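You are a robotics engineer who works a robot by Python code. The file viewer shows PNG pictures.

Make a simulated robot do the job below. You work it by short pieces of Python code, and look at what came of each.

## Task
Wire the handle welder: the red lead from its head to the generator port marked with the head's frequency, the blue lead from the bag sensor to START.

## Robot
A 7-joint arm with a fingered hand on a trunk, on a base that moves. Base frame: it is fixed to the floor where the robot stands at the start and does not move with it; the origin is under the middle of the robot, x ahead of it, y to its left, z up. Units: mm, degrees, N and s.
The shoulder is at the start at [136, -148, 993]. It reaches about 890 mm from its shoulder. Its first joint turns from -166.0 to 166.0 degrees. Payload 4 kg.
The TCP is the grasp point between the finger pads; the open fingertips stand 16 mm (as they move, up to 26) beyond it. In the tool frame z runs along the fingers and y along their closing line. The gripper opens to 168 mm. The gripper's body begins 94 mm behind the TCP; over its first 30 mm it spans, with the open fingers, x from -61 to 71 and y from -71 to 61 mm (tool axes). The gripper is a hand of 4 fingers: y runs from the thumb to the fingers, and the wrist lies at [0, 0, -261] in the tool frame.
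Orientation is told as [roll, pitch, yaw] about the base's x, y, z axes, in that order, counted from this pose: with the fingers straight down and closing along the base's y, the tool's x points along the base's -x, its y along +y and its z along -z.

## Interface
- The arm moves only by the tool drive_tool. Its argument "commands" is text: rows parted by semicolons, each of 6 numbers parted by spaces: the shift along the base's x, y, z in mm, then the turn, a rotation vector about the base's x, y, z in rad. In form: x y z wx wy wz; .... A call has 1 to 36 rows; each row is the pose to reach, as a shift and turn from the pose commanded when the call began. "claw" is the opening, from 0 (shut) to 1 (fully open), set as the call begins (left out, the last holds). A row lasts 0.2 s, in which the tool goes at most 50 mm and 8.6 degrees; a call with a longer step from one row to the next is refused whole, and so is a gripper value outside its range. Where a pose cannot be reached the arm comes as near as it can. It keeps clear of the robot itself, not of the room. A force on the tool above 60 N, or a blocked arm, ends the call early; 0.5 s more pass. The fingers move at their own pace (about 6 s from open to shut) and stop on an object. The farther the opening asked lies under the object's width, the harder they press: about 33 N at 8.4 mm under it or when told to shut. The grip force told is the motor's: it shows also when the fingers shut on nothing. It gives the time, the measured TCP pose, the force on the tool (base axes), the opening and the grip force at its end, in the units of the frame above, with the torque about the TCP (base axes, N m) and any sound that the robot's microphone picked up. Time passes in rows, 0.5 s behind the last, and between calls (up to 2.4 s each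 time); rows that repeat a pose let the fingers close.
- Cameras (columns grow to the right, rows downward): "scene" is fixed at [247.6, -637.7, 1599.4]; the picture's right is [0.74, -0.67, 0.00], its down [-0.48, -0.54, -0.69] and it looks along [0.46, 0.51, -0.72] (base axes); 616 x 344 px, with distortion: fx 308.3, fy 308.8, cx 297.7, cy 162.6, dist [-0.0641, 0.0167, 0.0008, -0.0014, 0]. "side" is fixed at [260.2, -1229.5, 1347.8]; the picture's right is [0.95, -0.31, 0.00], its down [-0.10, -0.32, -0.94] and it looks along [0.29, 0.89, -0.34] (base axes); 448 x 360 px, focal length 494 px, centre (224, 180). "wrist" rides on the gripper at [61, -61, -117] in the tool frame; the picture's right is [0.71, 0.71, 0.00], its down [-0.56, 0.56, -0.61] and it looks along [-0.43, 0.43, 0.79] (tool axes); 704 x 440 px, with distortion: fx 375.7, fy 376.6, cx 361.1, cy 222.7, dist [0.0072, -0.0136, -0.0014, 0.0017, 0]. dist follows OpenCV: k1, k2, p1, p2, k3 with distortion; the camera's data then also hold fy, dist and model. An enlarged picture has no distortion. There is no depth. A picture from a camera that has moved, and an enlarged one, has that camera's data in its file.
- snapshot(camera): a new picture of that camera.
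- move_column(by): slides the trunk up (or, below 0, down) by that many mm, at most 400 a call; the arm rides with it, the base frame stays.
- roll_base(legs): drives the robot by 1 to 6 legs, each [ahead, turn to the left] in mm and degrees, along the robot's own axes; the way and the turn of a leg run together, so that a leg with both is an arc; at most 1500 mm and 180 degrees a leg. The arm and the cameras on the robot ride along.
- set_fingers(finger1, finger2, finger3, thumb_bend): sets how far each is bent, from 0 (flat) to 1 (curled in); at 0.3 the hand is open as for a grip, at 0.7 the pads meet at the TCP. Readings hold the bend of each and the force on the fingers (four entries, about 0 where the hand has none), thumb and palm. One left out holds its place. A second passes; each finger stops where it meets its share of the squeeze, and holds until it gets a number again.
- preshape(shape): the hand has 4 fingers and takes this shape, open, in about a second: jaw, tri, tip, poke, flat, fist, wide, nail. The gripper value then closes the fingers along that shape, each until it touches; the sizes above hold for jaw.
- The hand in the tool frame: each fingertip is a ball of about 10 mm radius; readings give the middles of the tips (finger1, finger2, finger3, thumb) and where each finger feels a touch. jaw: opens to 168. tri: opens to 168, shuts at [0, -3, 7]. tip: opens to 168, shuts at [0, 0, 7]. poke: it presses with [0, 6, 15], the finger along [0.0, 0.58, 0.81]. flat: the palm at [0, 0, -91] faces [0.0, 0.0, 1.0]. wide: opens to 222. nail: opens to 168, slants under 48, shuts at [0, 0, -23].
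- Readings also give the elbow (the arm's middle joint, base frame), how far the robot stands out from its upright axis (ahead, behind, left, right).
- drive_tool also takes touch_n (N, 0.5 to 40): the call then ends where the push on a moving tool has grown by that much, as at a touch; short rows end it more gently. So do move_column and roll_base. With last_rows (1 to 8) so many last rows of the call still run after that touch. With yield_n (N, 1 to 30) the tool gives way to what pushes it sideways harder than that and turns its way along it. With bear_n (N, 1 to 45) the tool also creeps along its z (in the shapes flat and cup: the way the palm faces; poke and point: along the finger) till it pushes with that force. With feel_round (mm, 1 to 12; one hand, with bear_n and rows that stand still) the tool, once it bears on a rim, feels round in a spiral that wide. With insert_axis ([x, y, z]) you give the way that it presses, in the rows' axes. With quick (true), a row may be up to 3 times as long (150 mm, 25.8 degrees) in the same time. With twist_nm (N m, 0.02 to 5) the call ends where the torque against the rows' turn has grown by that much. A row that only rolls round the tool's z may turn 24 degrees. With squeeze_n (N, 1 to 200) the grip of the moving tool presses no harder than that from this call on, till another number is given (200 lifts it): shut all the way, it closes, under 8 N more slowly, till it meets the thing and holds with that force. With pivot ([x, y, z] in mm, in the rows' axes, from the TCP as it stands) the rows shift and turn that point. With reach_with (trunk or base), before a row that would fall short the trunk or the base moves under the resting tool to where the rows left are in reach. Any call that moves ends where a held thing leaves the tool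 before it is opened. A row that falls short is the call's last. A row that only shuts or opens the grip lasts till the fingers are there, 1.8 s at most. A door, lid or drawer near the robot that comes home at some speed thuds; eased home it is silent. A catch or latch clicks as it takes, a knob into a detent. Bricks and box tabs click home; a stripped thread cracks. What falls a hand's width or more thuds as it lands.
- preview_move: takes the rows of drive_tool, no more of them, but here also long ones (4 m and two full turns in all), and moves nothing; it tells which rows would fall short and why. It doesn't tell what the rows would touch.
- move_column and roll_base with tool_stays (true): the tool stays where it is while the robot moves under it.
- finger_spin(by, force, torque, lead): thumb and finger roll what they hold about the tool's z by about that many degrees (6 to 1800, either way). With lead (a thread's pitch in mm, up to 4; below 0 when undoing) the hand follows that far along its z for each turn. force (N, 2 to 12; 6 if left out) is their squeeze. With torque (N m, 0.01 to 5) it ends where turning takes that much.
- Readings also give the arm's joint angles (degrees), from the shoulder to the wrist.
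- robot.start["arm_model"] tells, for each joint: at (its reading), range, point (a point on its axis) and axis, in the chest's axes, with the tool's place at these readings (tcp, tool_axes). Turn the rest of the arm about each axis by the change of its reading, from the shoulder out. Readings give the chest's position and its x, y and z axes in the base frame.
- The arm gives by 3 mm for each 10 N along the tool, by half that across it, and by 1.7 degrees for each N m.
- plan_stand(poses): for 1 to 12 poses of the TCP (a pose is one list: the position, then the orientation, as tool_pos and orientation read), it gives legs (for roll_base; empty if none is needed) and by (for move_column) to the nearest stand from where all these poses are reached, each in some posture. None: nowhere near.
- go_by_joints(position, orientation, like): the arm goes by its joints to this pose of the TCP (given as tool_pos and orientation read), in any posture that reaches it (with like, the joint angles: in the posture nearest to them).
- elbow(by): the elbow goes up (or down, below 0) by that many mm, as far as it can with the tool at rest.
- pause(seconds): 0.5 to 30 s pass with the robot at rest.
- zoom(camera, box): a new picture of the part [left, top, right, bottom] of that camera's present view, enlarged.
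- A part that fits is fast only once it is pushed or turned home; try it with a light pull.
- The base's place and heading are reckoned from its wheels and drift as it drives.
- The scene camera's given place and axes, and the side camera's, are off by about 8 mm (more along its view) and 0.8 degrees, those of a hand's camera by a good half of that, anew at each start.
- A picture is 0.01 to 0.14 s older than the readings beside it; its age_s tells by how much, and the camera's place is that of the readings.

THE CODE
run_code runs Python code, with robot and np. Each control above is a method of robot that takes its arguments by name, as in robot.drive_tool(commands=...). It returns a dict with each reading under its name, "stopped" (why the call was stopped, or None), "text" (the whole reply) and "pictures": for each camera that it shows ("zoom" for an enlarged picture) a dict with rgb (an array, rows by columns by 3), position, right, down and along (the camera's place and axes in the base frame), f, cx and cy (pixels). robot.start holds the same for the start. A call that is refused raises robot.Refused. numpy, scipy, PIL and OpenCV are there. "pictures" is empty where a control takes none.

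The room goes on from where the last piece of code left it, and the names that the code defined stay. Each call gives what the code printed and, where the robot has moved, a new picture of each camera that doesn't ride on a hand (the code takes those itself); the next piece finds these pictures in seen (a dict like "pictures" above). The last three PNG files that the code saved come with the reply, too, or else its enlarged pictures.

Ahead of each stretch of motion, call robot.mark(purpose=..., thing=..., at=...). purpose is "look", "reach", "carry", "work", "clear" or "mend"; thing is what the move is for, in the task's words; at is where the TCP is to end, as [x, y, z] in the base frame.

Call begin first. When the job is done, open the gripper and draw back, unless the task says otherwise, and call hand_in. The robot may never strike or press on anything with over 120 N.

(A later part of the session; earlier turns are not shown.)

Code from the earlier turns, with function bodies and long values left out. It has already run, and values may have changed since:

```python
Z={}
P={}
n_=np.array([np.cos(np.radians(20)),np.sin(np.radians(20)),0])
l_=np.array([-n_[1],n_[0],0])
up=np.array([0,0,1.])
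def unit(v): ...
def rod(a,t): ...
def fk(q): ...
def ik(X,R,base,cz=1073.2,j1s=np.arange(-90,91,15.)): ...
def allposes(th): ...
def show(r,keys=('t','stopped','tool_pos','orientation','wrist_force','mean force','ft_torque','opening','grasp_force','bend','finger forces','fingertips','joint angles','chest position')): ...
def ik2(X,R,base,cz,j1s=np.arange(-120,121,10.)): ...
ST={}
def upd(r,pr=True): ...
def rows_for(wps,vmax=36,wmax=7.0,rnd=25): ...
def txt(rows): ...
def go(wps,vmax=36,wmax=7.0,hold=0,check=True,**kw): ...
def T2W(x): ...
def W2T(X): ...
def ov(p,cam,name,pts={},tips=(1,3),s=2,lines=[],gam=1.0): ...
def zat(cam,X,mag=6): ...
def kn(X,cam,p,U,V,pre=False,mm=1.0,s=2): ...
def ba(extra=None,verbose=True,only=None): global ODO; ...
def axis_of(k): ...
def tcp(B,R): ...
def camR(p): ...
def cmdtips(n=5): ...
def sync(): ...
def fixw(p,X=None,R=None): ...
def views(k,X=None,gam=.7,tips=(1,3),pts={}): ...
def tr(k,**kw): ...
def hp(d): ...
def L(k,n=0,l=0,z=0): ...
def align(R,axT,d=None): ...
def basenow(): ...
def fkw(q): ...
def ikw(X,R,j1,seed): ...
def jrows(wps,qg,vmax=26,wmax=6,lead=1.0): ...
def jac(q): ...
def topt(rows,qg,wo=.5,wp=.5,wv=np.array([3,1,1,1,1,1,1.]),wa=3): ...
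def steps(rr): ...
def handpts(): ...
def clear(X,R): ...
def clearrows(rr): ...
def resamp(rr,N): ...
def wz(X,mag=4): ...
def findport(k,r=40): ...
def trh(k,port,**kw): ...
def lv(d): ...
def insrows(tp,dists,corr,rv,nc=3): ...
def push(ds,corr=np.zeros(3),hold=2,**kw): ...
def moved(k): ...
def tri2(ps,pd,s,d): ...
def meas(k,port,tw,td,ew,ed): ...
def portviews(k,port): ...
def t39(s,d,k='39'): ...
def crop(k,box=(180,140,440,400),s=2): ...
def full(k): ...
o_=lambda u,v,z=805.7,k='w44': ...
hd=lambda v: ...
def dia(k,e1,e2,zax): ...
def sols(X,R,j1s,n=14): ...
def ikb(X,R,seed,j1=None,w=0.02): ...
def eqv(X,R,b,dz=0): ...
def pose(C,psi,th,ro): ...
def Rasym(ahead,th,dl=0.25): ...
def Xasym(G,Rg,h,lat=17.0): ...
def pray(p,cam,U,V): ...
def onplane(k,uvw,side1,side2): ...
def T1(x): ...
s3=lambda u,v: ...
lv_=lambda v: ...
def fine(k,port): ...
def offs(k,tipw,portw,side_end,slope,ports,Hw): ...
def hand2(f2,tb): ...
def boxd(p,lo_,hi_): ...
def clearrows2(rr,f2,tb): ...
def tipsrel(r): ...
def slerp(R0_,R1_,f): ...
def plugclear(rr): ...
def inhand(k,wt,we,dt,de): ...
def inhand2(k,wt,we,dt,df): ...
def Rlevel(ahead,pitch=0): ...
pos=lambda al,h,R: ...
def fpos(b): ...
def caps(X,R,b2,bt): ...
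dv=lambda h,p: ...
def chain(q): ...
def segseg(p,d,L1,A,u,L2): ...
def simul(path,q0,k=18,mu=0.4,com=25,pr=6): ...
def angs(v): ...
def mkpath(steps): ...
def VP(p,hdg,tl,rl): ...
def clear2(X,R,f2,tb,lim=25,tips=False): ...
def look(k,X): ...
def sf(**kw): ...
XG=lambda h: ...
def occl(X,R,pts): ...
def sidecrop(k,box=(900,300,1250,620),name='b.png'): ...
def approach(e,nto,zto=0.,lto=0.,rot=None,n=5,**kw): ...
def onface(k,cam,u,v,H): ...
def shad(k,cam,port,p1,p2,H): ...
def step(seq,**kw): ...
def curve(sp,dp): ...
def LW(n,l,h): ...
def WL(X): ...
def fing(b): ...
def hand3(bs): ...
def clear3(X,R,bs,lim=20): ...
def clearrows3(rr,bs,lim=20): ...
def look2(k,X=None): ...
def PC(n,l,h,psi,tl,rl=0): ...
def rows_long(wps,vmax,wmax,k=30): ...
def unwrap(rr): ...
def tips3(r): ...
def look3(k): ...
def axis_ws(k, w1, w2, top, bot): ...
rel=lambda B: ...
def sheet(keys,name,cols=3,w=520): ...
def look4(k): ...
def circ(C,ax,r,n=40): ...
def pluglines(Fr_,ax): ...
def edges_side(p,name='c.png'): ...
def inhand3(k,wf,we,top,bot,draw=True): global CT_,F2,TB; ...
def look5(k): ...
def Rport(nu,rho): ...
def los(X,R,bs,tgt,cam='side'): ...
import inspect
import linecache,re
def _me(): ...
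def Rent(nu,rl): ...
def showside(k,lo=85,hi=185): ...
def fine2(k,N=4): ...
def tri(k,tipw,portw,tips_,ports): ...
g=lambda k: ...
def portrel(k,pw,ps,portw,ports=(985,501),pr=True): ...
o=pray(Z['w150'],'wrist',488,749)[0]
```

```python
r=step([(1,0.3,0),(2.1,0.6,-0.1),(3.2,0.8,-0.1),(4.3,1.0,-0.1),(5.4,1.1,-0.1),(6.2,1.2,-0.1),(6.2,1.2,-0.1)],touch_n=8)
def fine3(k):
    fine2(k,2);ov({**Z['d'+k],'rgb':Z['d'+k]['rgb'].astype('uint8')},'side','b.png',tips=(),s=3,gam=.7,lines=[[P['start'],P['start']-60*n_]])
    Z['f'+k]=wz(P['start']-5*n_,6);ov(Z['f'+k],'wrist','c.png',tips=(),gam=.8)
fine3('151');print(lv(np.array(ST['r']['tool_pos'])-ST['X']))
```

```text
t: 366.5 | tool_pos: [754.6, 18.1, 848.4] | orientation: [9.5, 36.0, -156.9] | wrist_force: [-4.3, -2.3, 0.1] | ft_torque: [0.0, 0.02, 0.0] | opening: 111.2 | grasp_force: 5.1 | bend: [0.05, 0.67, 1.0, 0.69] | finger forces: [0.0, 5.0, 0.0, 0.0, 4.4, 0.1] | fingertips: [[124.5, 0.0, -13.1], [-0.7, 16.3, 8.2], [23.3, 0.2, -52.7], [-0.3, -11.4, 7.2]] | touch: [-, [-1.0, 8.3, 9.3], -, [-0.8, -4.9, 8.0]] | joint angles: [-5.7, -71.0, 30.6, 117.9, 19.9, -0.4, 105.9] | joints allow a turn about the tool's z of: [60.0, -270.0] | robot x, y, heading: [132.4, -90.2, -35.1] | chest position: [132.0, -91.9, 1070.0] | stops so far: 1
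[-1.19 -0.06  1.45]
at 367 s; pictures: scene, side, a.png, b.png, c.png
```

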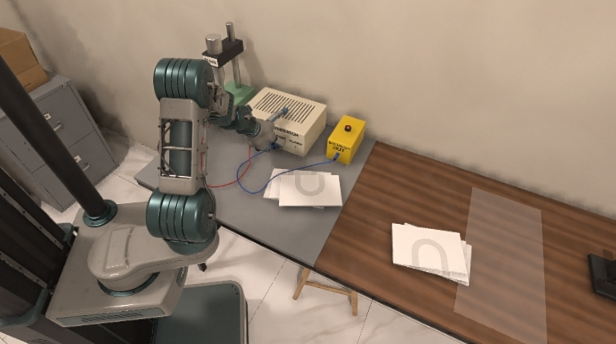

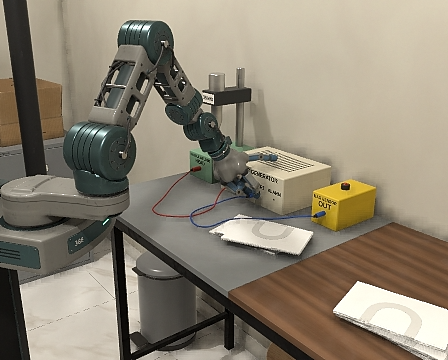

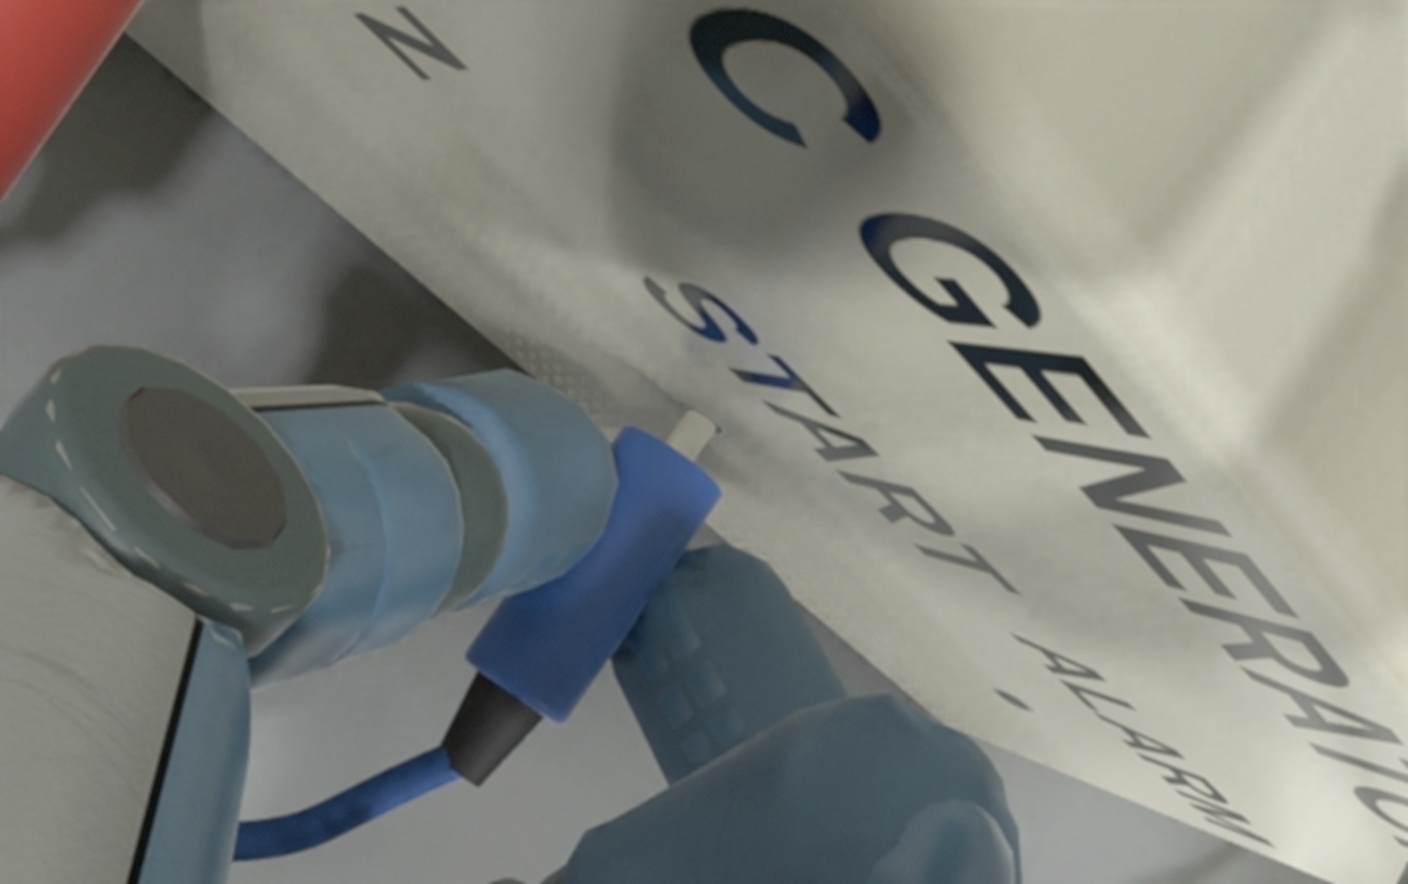

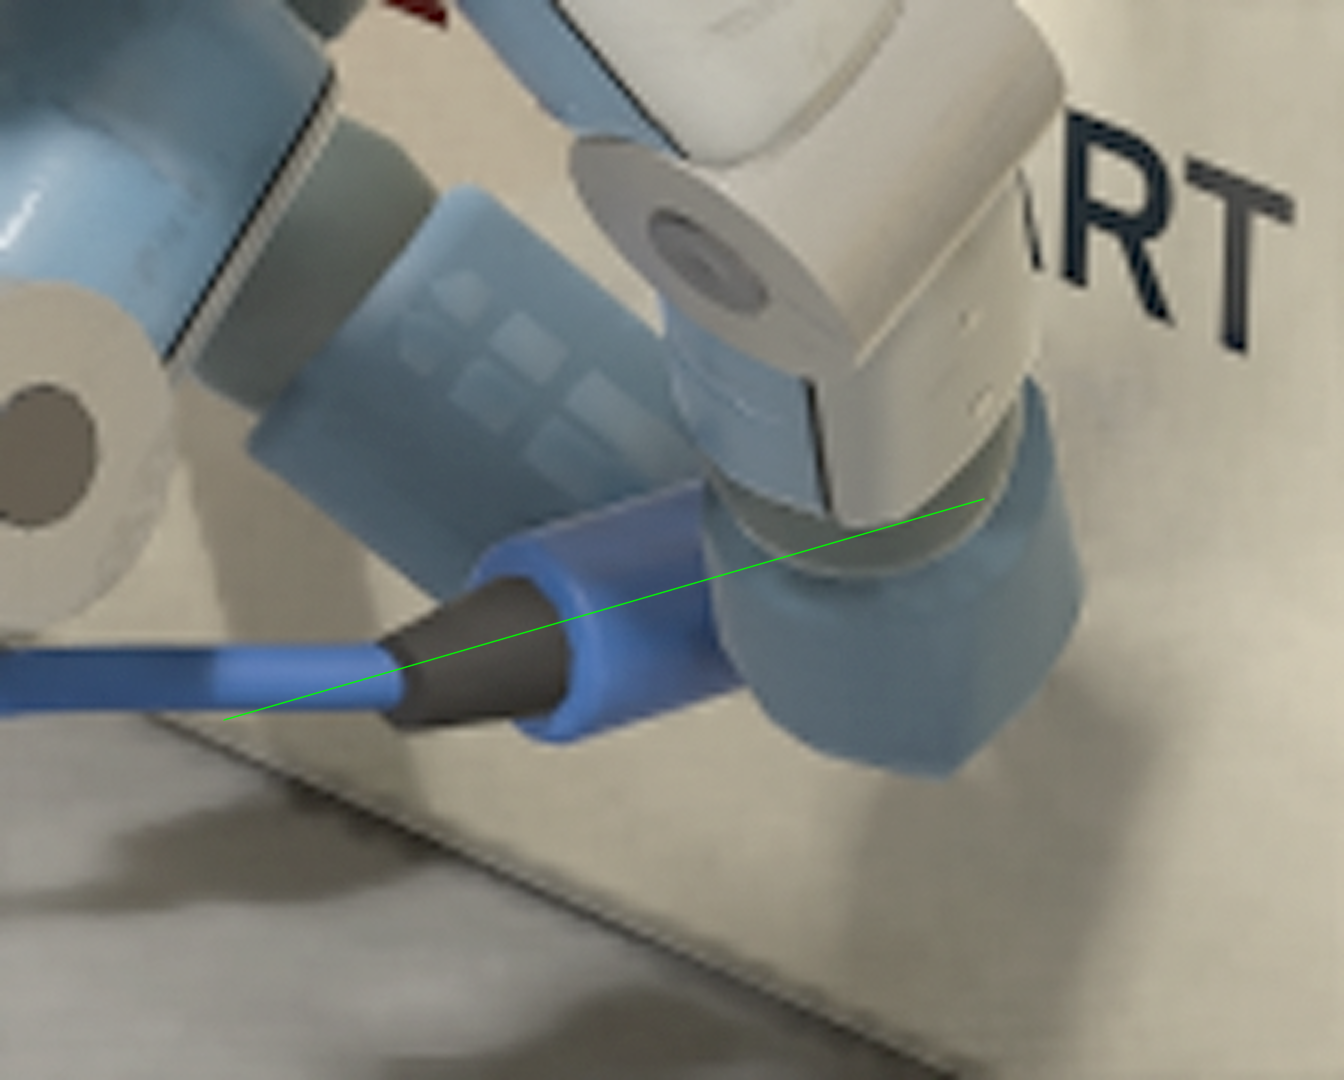

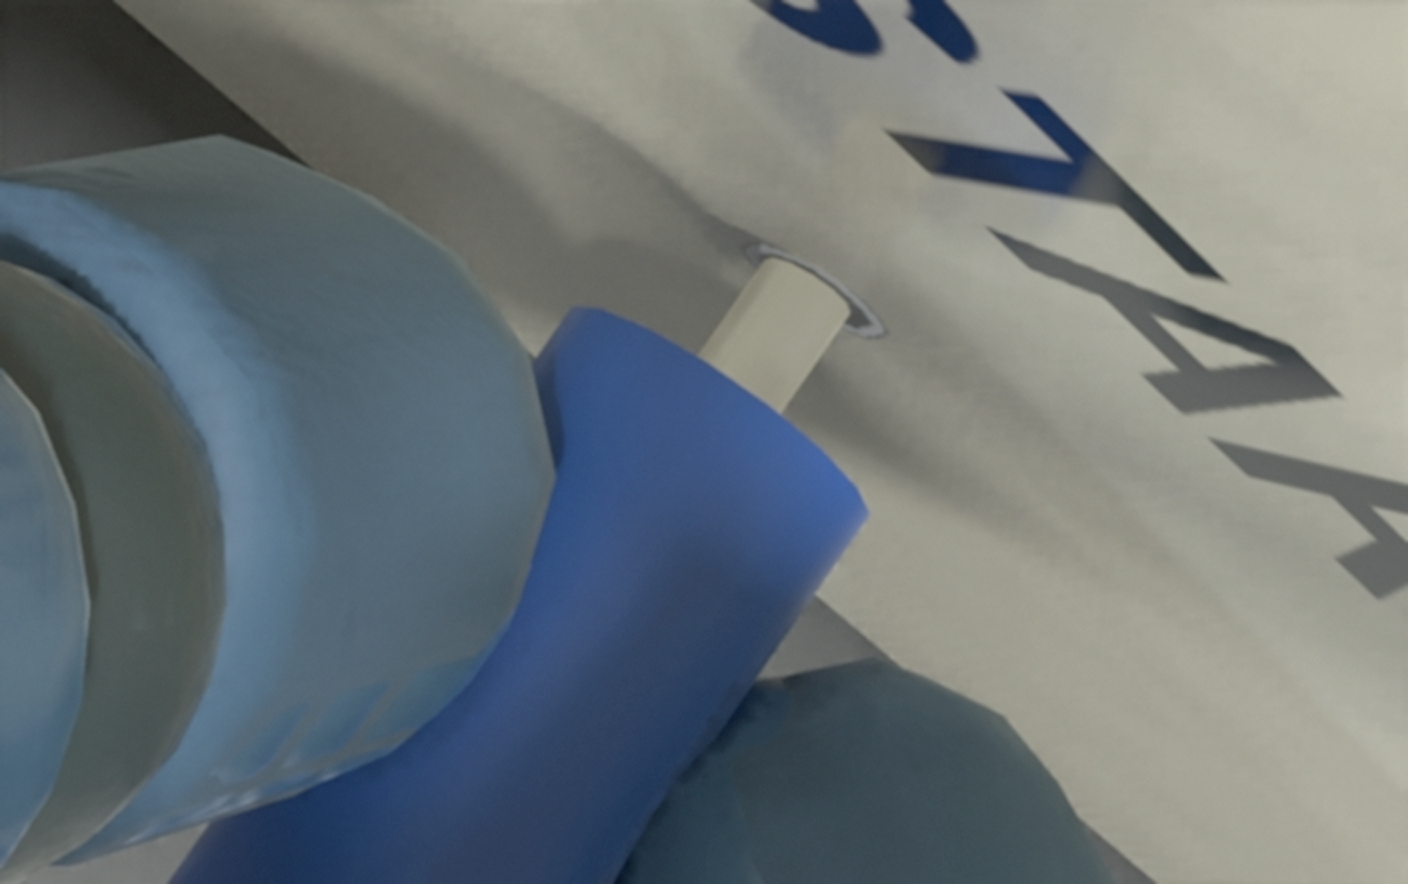

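```python
portrel('151',(463,768),(400,680),(704,420))
print([np.round(WL(T2W(ST['r']['fingertips'][i])),1) for i in (1,3)])
for k in ('93','94','96','97','99'):
    X_=np.array(Z['w'+k]['X']);R_=np.array(Z['w'+k]['R']);print(k,lv(X_+R_@[0,0,7]-P['out']),'tilt %.1f'%np.degrees(np.arcsin(R_[2,0])),'hd %.1f'%hd(R_[:,0]))
print('now',lv(T2W([0,0,7])-P['start']),lv(ST['R'][:,1]))
sheet(['w93','w94','w96','w97','w99','w151'],'a.png',cols=2,w=700);sheet(['d93','d96','d97','d99'],'b.png',cols=2,w=600)
```

```text
point [-44.8   1.3  -1.2] depth 8.7 pads [array([-22.1, -54. , -65.3]), array([-21.2, -26.4, -68. ])] port seen [  1.4 -76.1  39.7]
[array([-18.6, -89.4,  42.4]), array([-17.7, -61.8,  39.7])]
93 [-18.98   1.44   2.47] tilt 32.2 hd 26.5
94 [-39.4    1.56   0.85] tilt 32.2 hd 26.6
96 [-39.87   1.55   1.  ] tilt 32.3 hd 26.6
97 [-39.89   1.16  -0.25] tilt 32.3 hd 26.5
99 [-24.89   3.09   1.11] tilt 31.4 hd 26.3
now [-17.92   3.77   2.61] [-0.04 -0.99  0.13]
at 367 s; pictures: a.png, b.png
```

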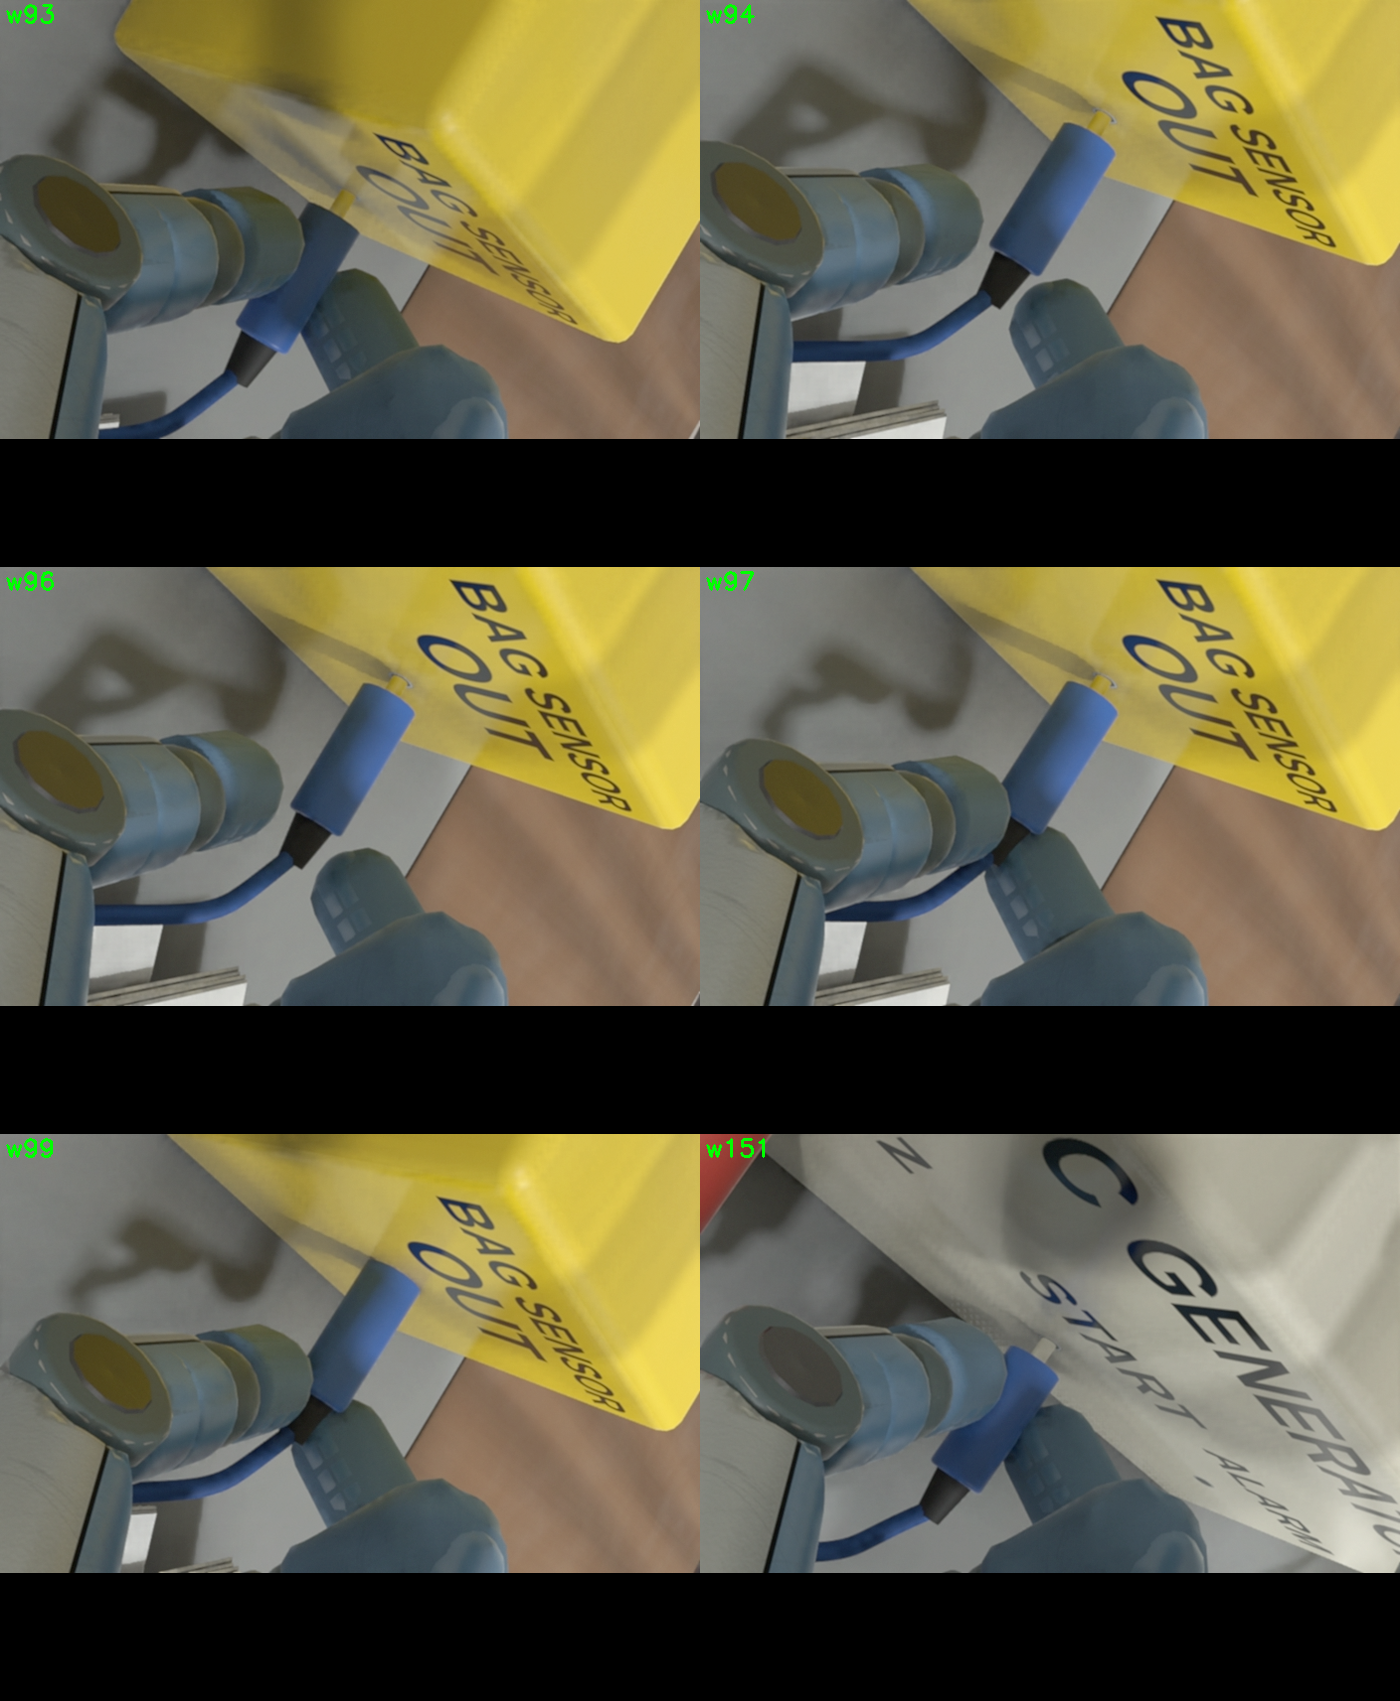

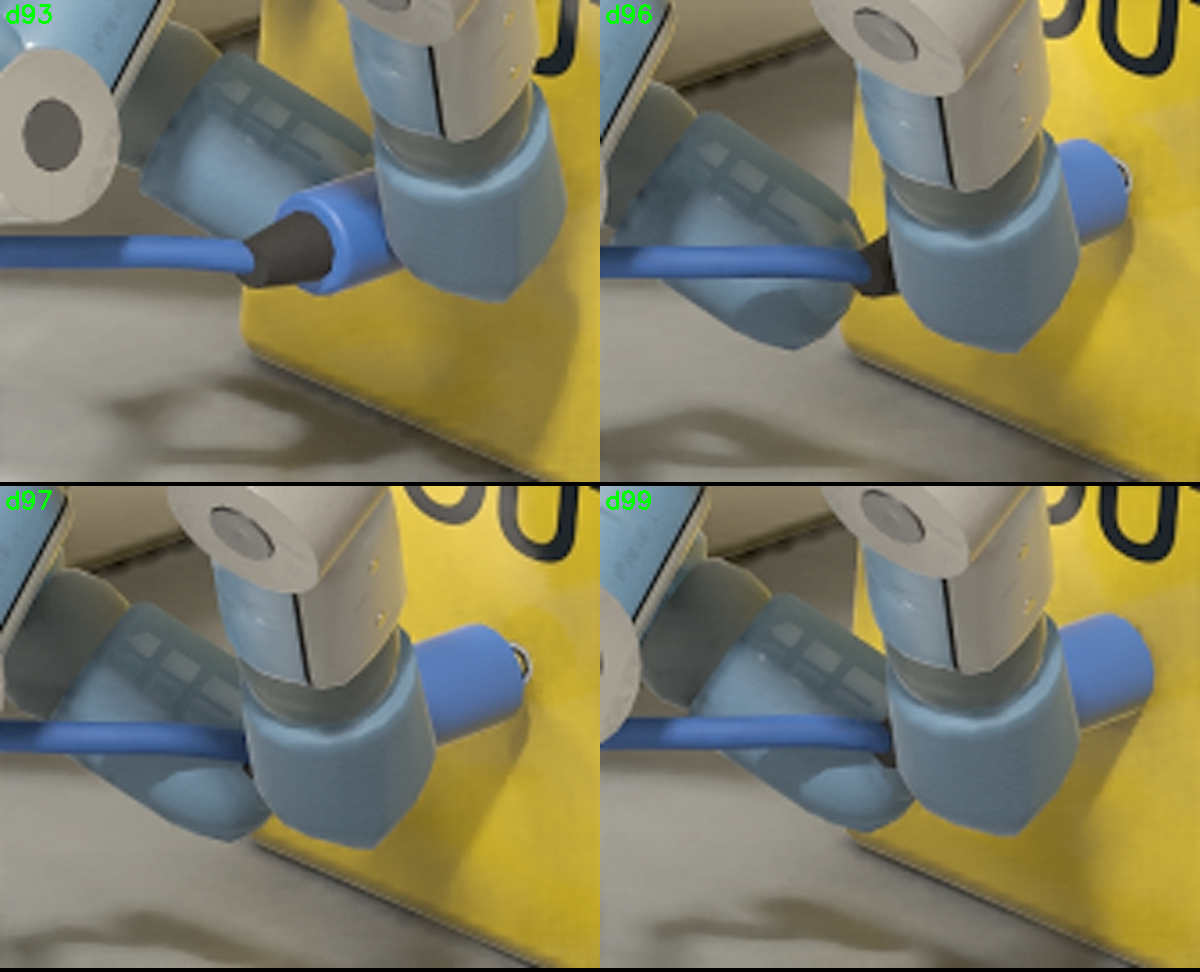

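```python
robot.mark(purpose='work',thing='blue lead into START',at=[float(v) for v in ST['X']-22.3*n_-2.3*l_-2.4*up])
r=sf(finger2=0.65,thumb_bend=0.666)
r=step([(-3,-0.6,-0.3),(-9,-1.4,-1.0),(-16,-2.0,-1.8),(-20.5,-2.3,-2.3),(-22.3,-2.3,-2.4)]);fine3('152');print(lv(np.array(ST['r']['tool_pos'])-ST['X']),lv(T2W([0,0,7])-P['start']))
ov(Z['w152'],'wrist','a.png',tips=(1,3),gam=.7);ov(Z['w97'],'wrist','c.png',tips=(),gam=.7)
```

```text
{'finger2': 0.65, 'thumb_bend': 0.666} t 367.6 bend [0.05, 0.65, 1.0, 0.66] F [0.0, 0.1, 0.0, 0.0, 0.1, 0.0] f2 [-0.5 20.3  6.9] th [  0.4 -18.    6.9] f3 [ 23.3   0.2 -52.7] dist 38.3 []
t: 369.0 | tool_pos: [735.3, 8.6, 844.6] | orientation: [9.6, 36.1, -156.9] | wrist_force: [0.6, -0.4, -0.1] | ft_torque: [0.02, 0.03, -0.01] | opening: 111.7 | grasp_force: 0.0 | bend: [0.05, 0.65, 1.0, 0.66] | finger forces: [0.0, 0.1, 0.1, 0.0, 0.1, 0.1] | fingertips: [[124.5, 0.0, -13.1], [-0.5, 20.3, 6.9], [23.3, 0.2, -52.7], [0.4, -18.0, 6.9]] | joint angles: [-4.4, -73.8, 28.7, 122.6, 20.7, -2.7, 108.1] | joints allow a turn about the tool's z of: [60.0, -280.0] | robot x, y, heading: [132.4, -90.2, -35.1] | chest position: [132.4, -91.7, 1069.9] | stops so far: 1
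[-0.19  0.12  0.35] [-40.29   1.25  -0.09]
at 369 s; pictures: scene, side, b.png, a.png, c.png
```

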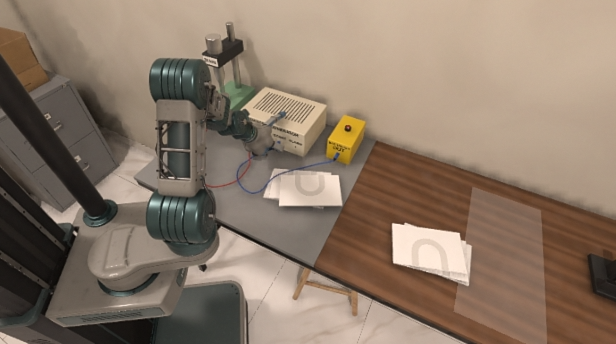

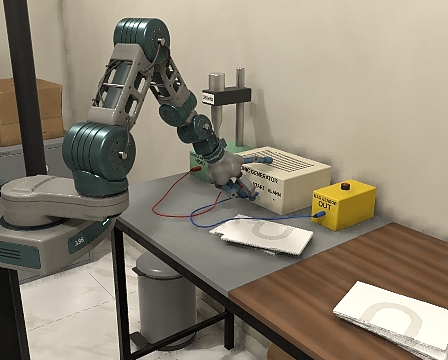

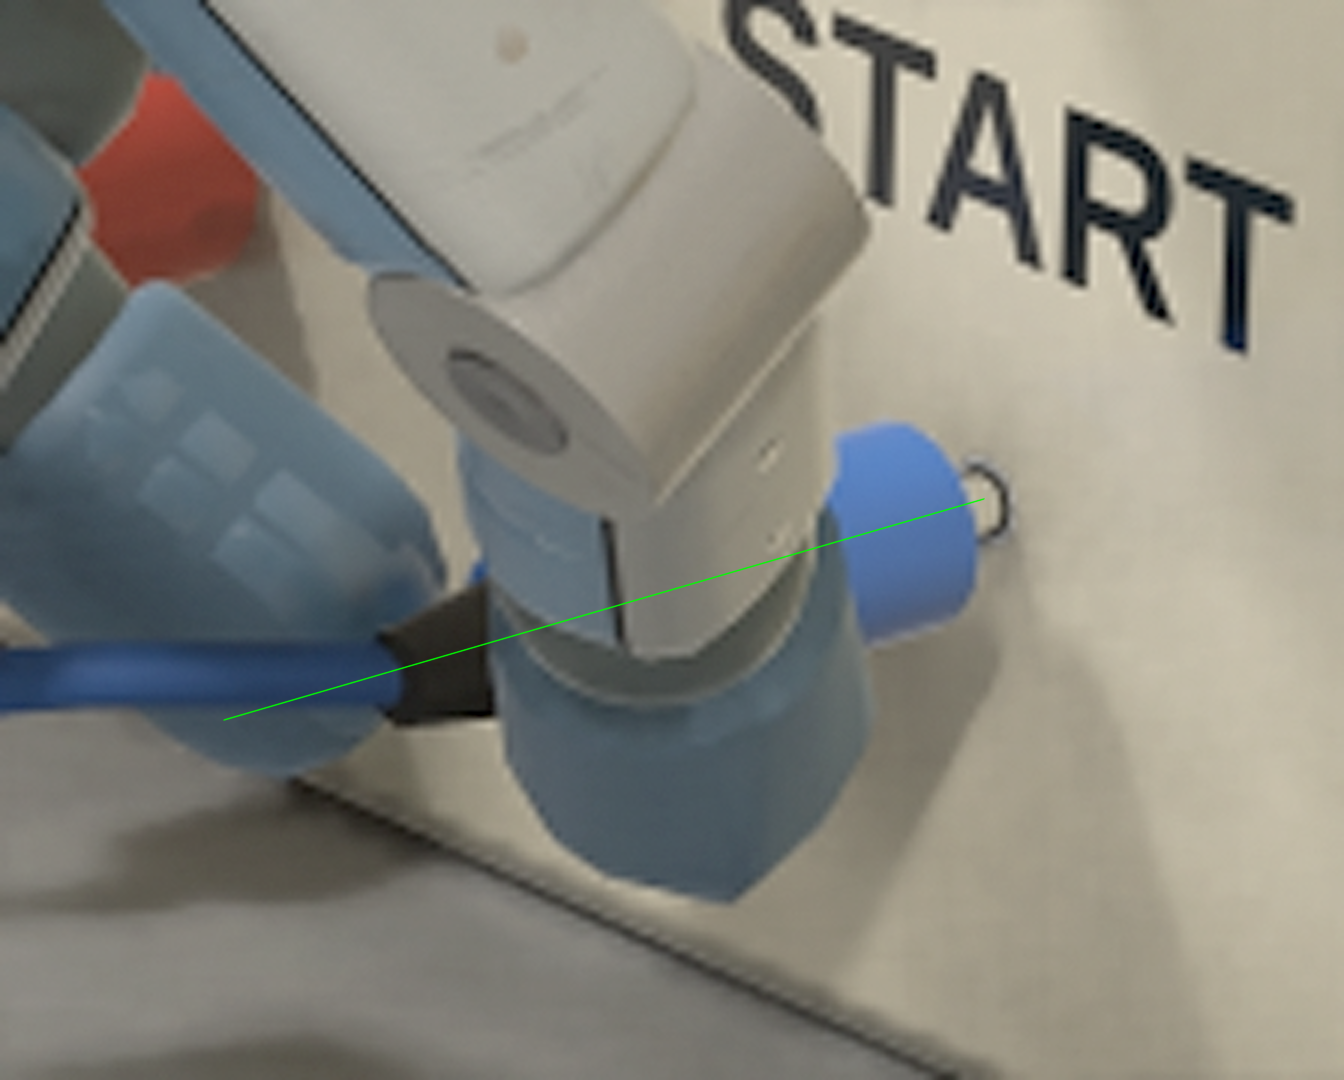

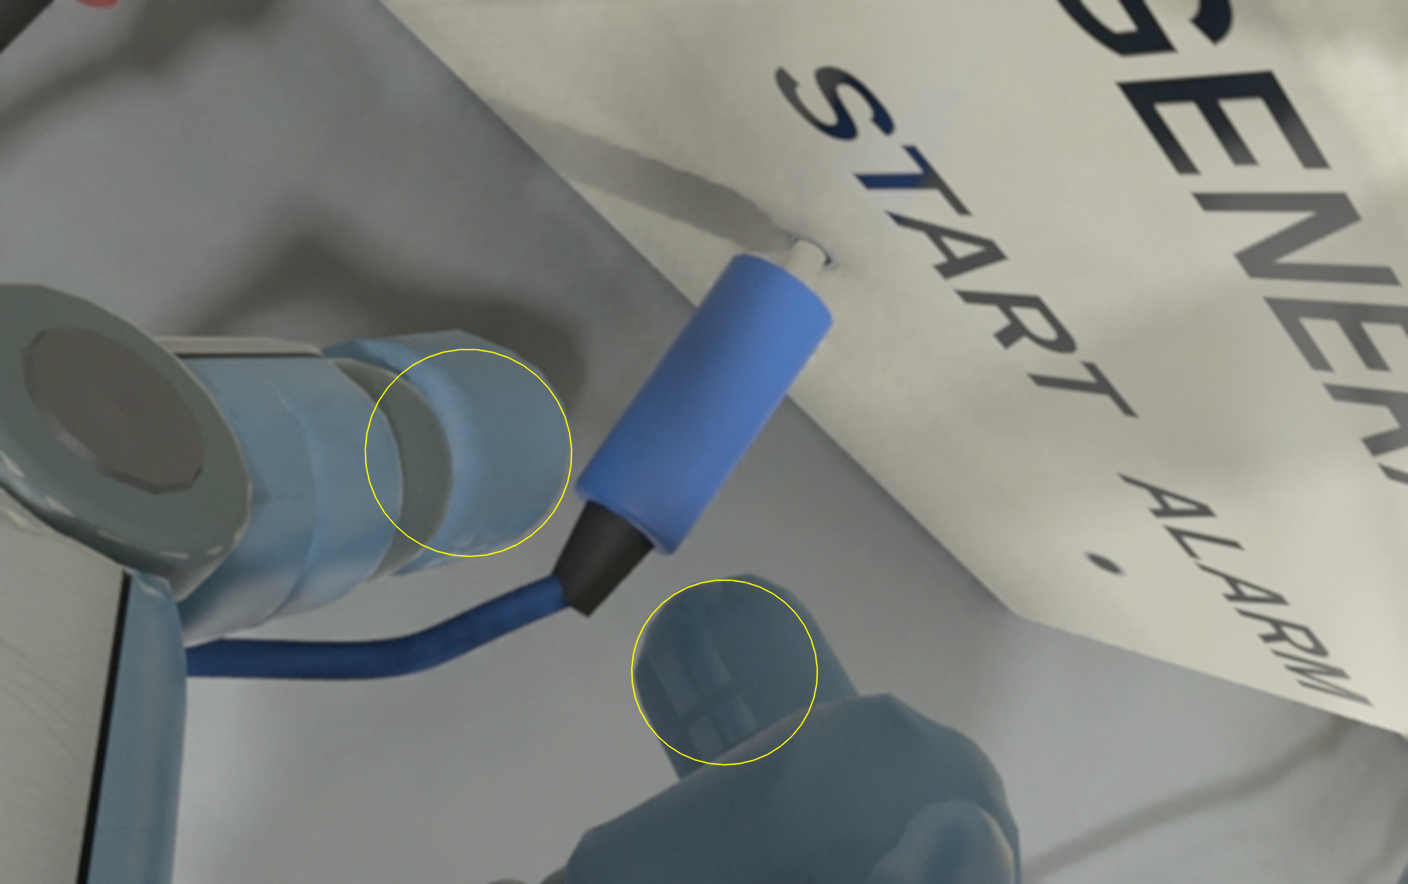

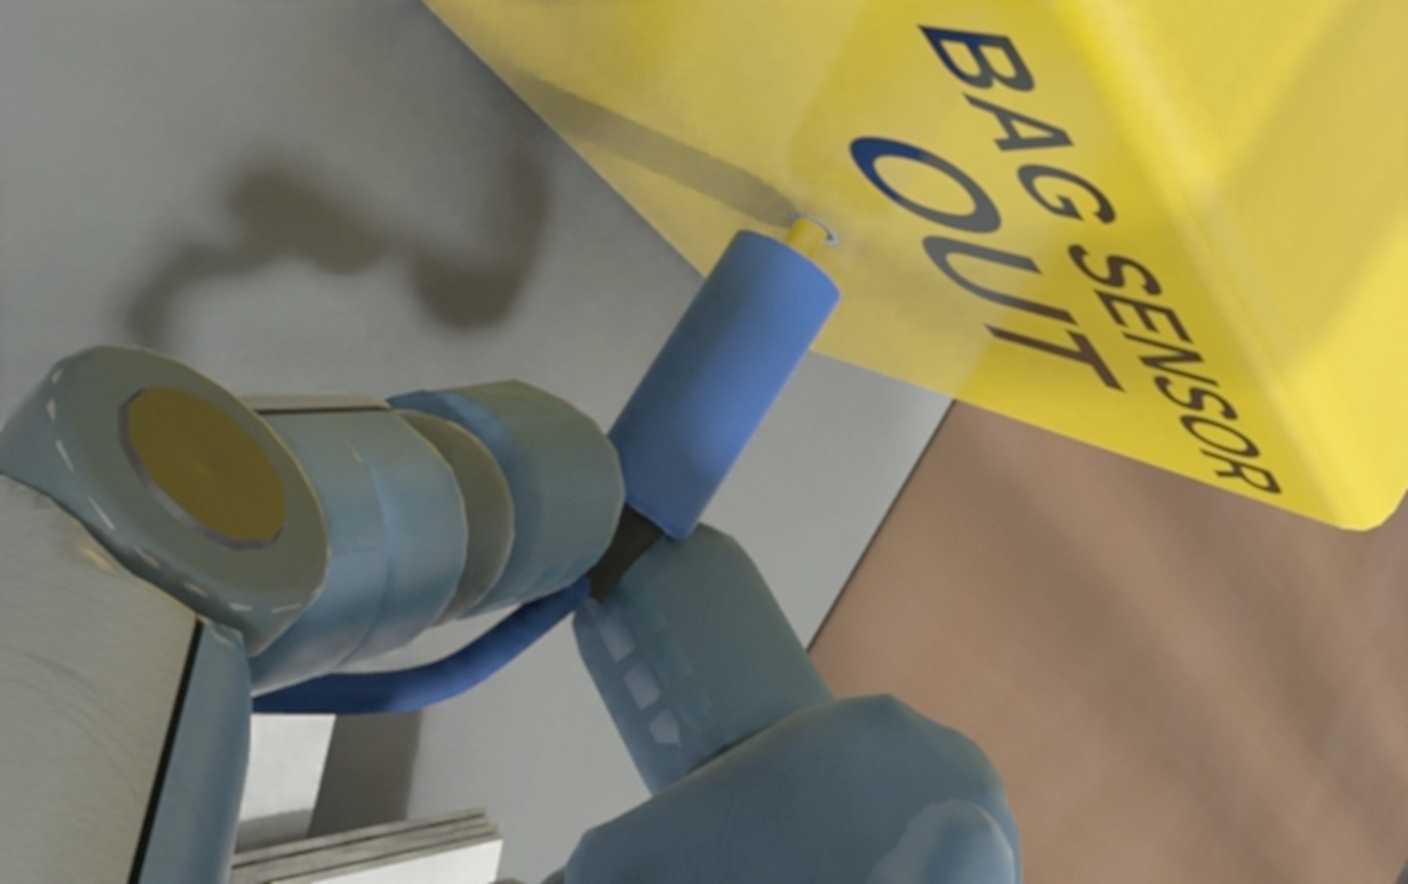

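```python
r=step([(-1.2,0.2,0),(-2.2,0.4,0)])
r=sf(finger2=0.713,thumb_bend=0.708);fine3('153')
```

```text
t: 369.8 | tool_pos: [732.2, 6.3, 844.3] | orientation: [9.7, 36.1, -156.9] | wrist_force: [1.0, 0.5, -0.2] | ft_torque: [0.02, 0.0, -0.02] | opening: 111.7 | grasp_force: 0.1 | bend: [0.05, 0.65, 1.0, 0.66] | finger forces: [0.1, 0.0, 0.1, 0.0, 0.0, 0.0] | fingertips: [[124.5, 0.0, -13.1], [-0.5, 20.3, 6.9], [23.3, 0.2, -52.7], [0.4, -18.0, 6.9]] | joint angles: [-4.3, -74.1, 28.6, 123.0, 20.8, -2.9, 108.4] | joints allow a turn about the tool's z of: [60.0, -280.0] | robot x, y, heading: [132.4, -90.2, -35.1] | chest position: [132.4, -91.7, 1069.9] | stops so far: 1
{'finger2': 0.713, 'thumb_bend': 0.708} t 371.0 bend [0.05, 0.69, 1.0, 0.7] F [0.1, 9.0, 0.0, 0.0, 5.8, 0.0] f2 [-0.5  9.6  7. ] th [  0.2 -10.6   7.4] f3 [ 23.3   0.2 -52.7] dist 20.2 ['touch: [-, [1.5, 3.0, 8.6], -, [0.9, -4.4, 9.3]]']
at 371 s; pictures: scene, side, a.png, b.png, c.png
```

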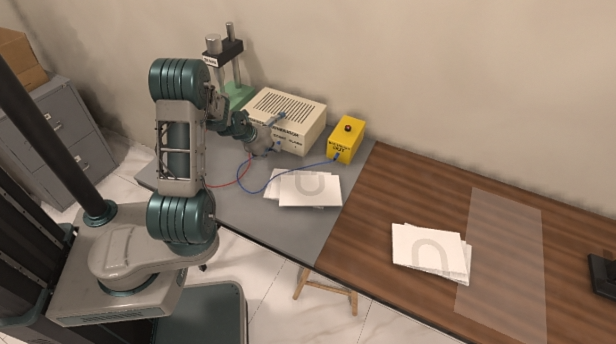

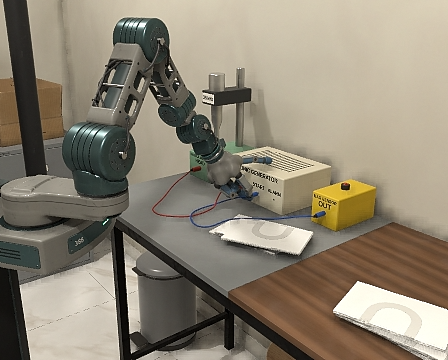

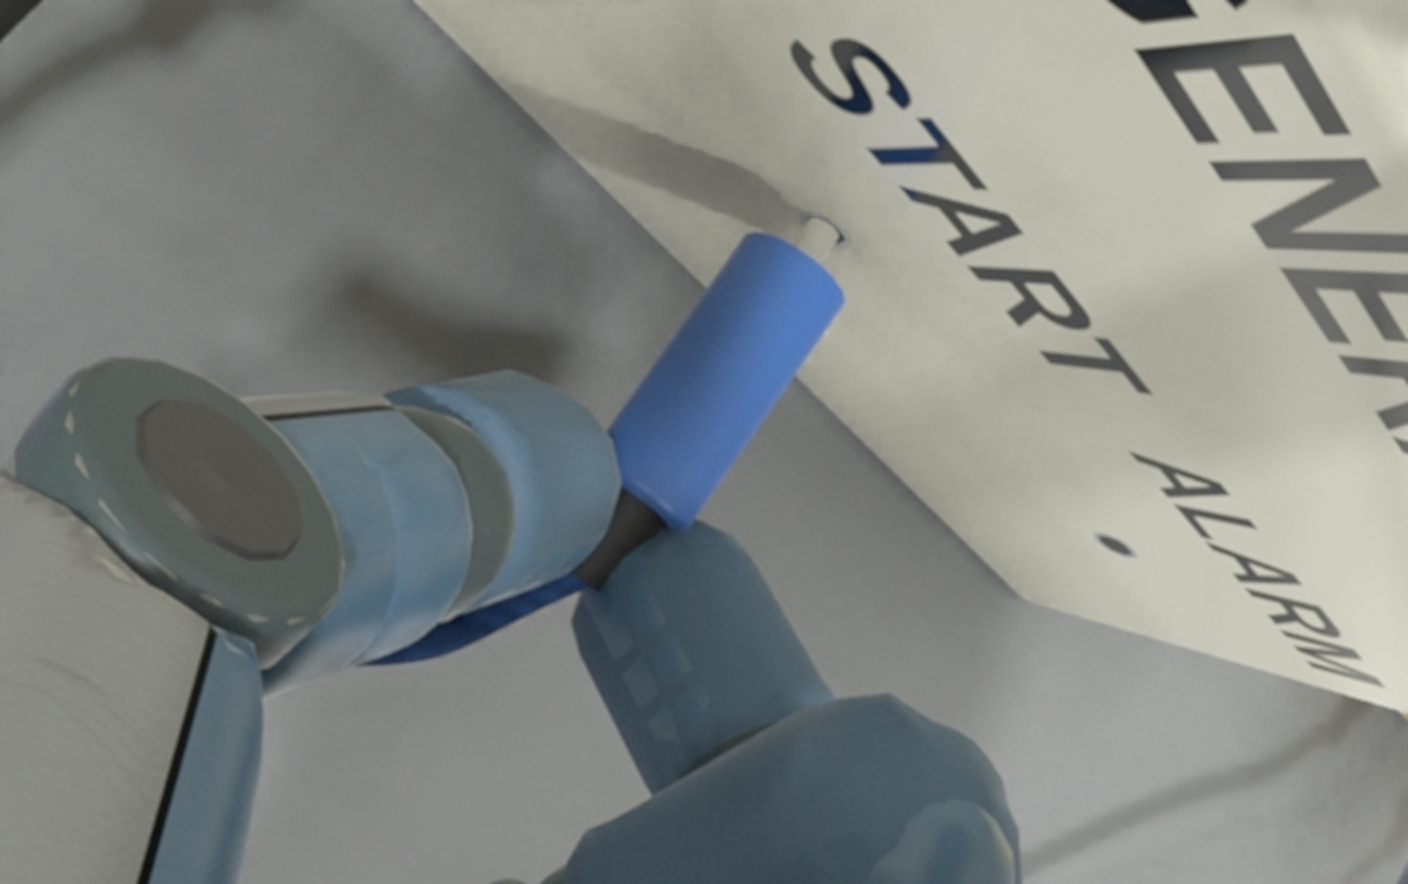

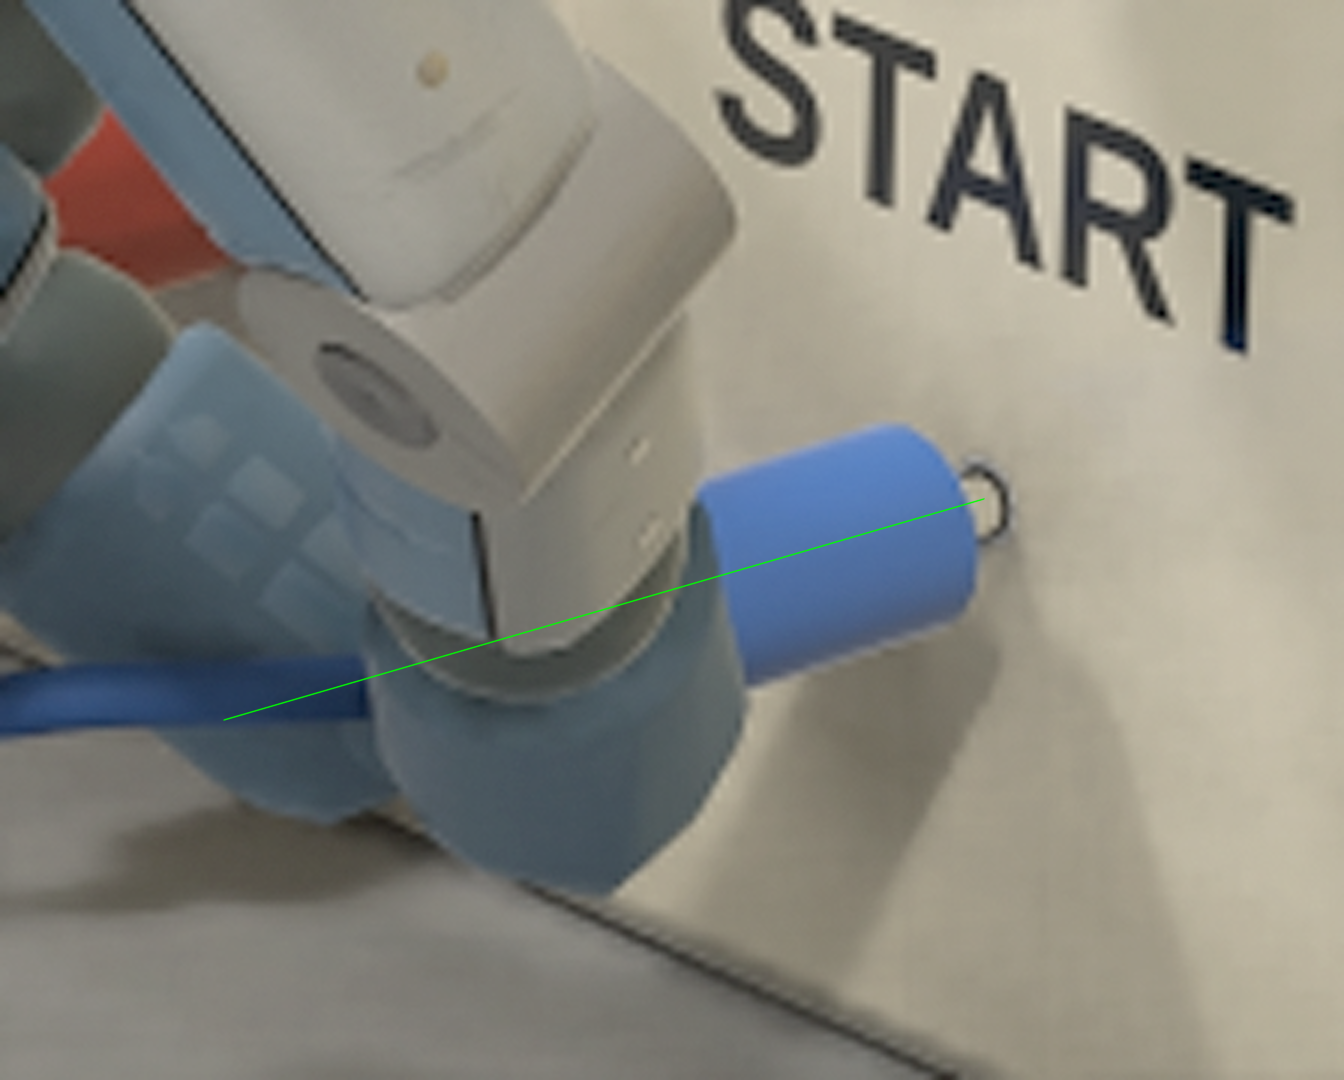

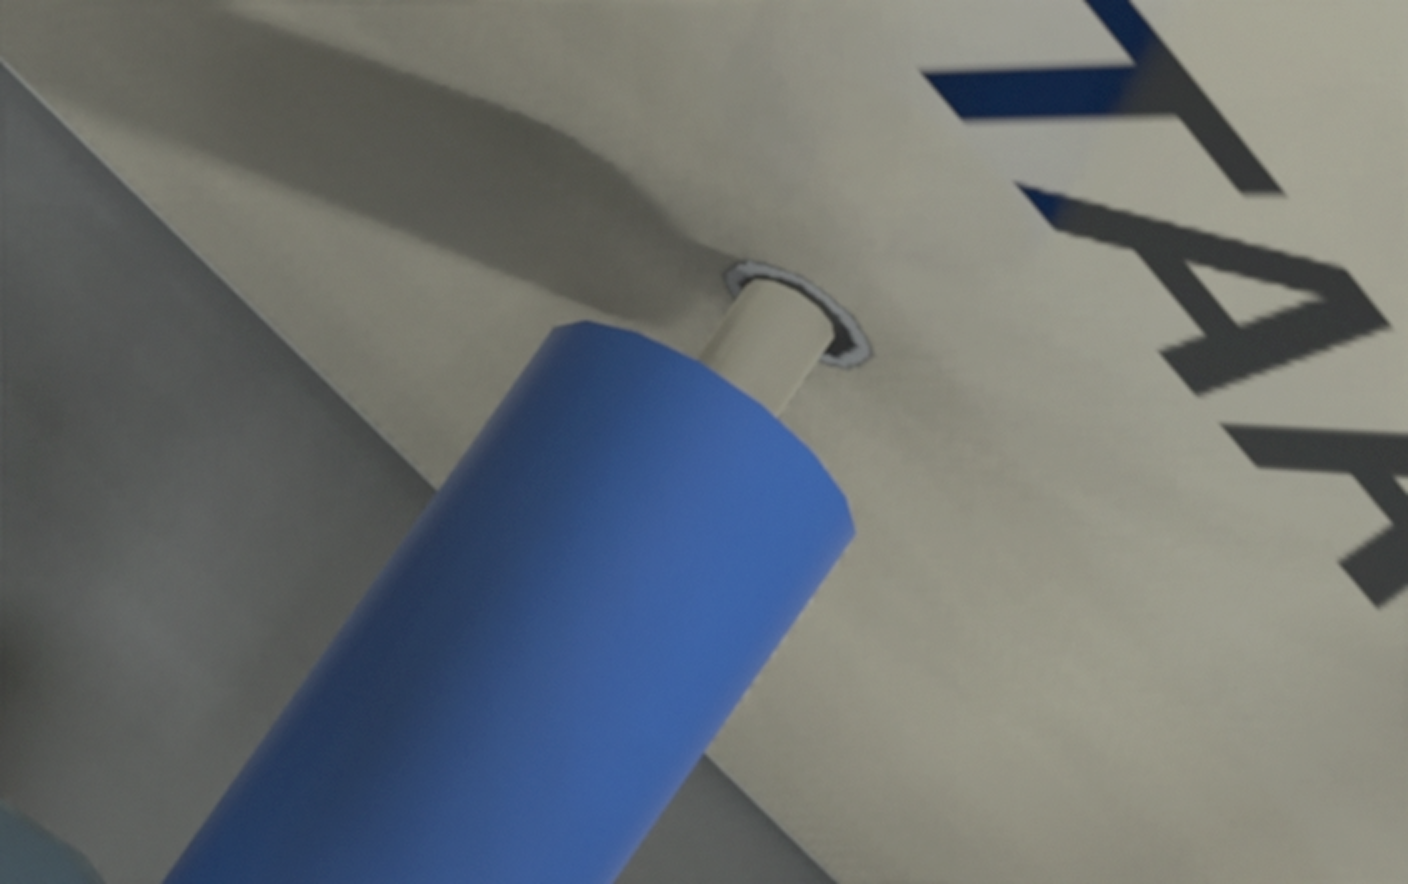

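```python
robot.mark(purpose='work',thing='blue lead into START',at=[float(v) for v in ST['X']+14*n_])
r=step([(1,-0.4,0.2),(2.3,-0.7,0.3),(3.8,-0.8,0.3),(5.3,-0.7,0.3),(6.8,-0.6,0.2),(8.3,-0.5,0.2),(9.8,-0.4,0.1),(11.2,-0.3,0.1),(12.4,-0.2,0),(12.4,-0.2,0),(12.4,-0.2,0)],touch_n=22)
fine3('154');print(lv(np.array(ST['r']['tool_pos'])-ST['X']),lv(np.array(r['wrist_force'])))
```

```text
t: 373.4 | tool_pos: [740.0, 8.9, 845.0] | orientation: [9.6, 35.7, -157.0] | wrist_force: [-10.2, -4.5, 0.3] | mean force: [-10.73, -4.32, 0.55] | ft_torque: [-0.05, 0.06, -0.02] | opening: 111.2 | grasp_force: 11.1 | bend: [0.05, 0.7, 1.0, 0.7] | finger forces: [0.0, 11.2, 0.1, 0.1, 10.9, 0.1] | fingertips: [[124.5, 0.0, -13.1], [-0.2, 8.9, 6.2], [23.3, 0.2, -52.7], [0.3, -12.8, 7.9]] | touch: [-, [0.1, 3.2, 7.8], -, [2.2, -5.8, 8.6]] | joint angles: [-4.8, -72.6, 29.3, 121.1, 20.1, -1.6, 106.9] | joints allow a turn about the tool's z of: [60.0, -270.0] | robot x, y, heading: [132.4, -90.2, -35.1] | chest position: [130.0, -93.7, 1069.9] | heard: snap | stops so far: 1
[-5.72 -1.02  0.7 ] [-11.12  -0.74   0.3 ]
at 373 s; pictures: scene, side, a.png, b.png, c.png
```

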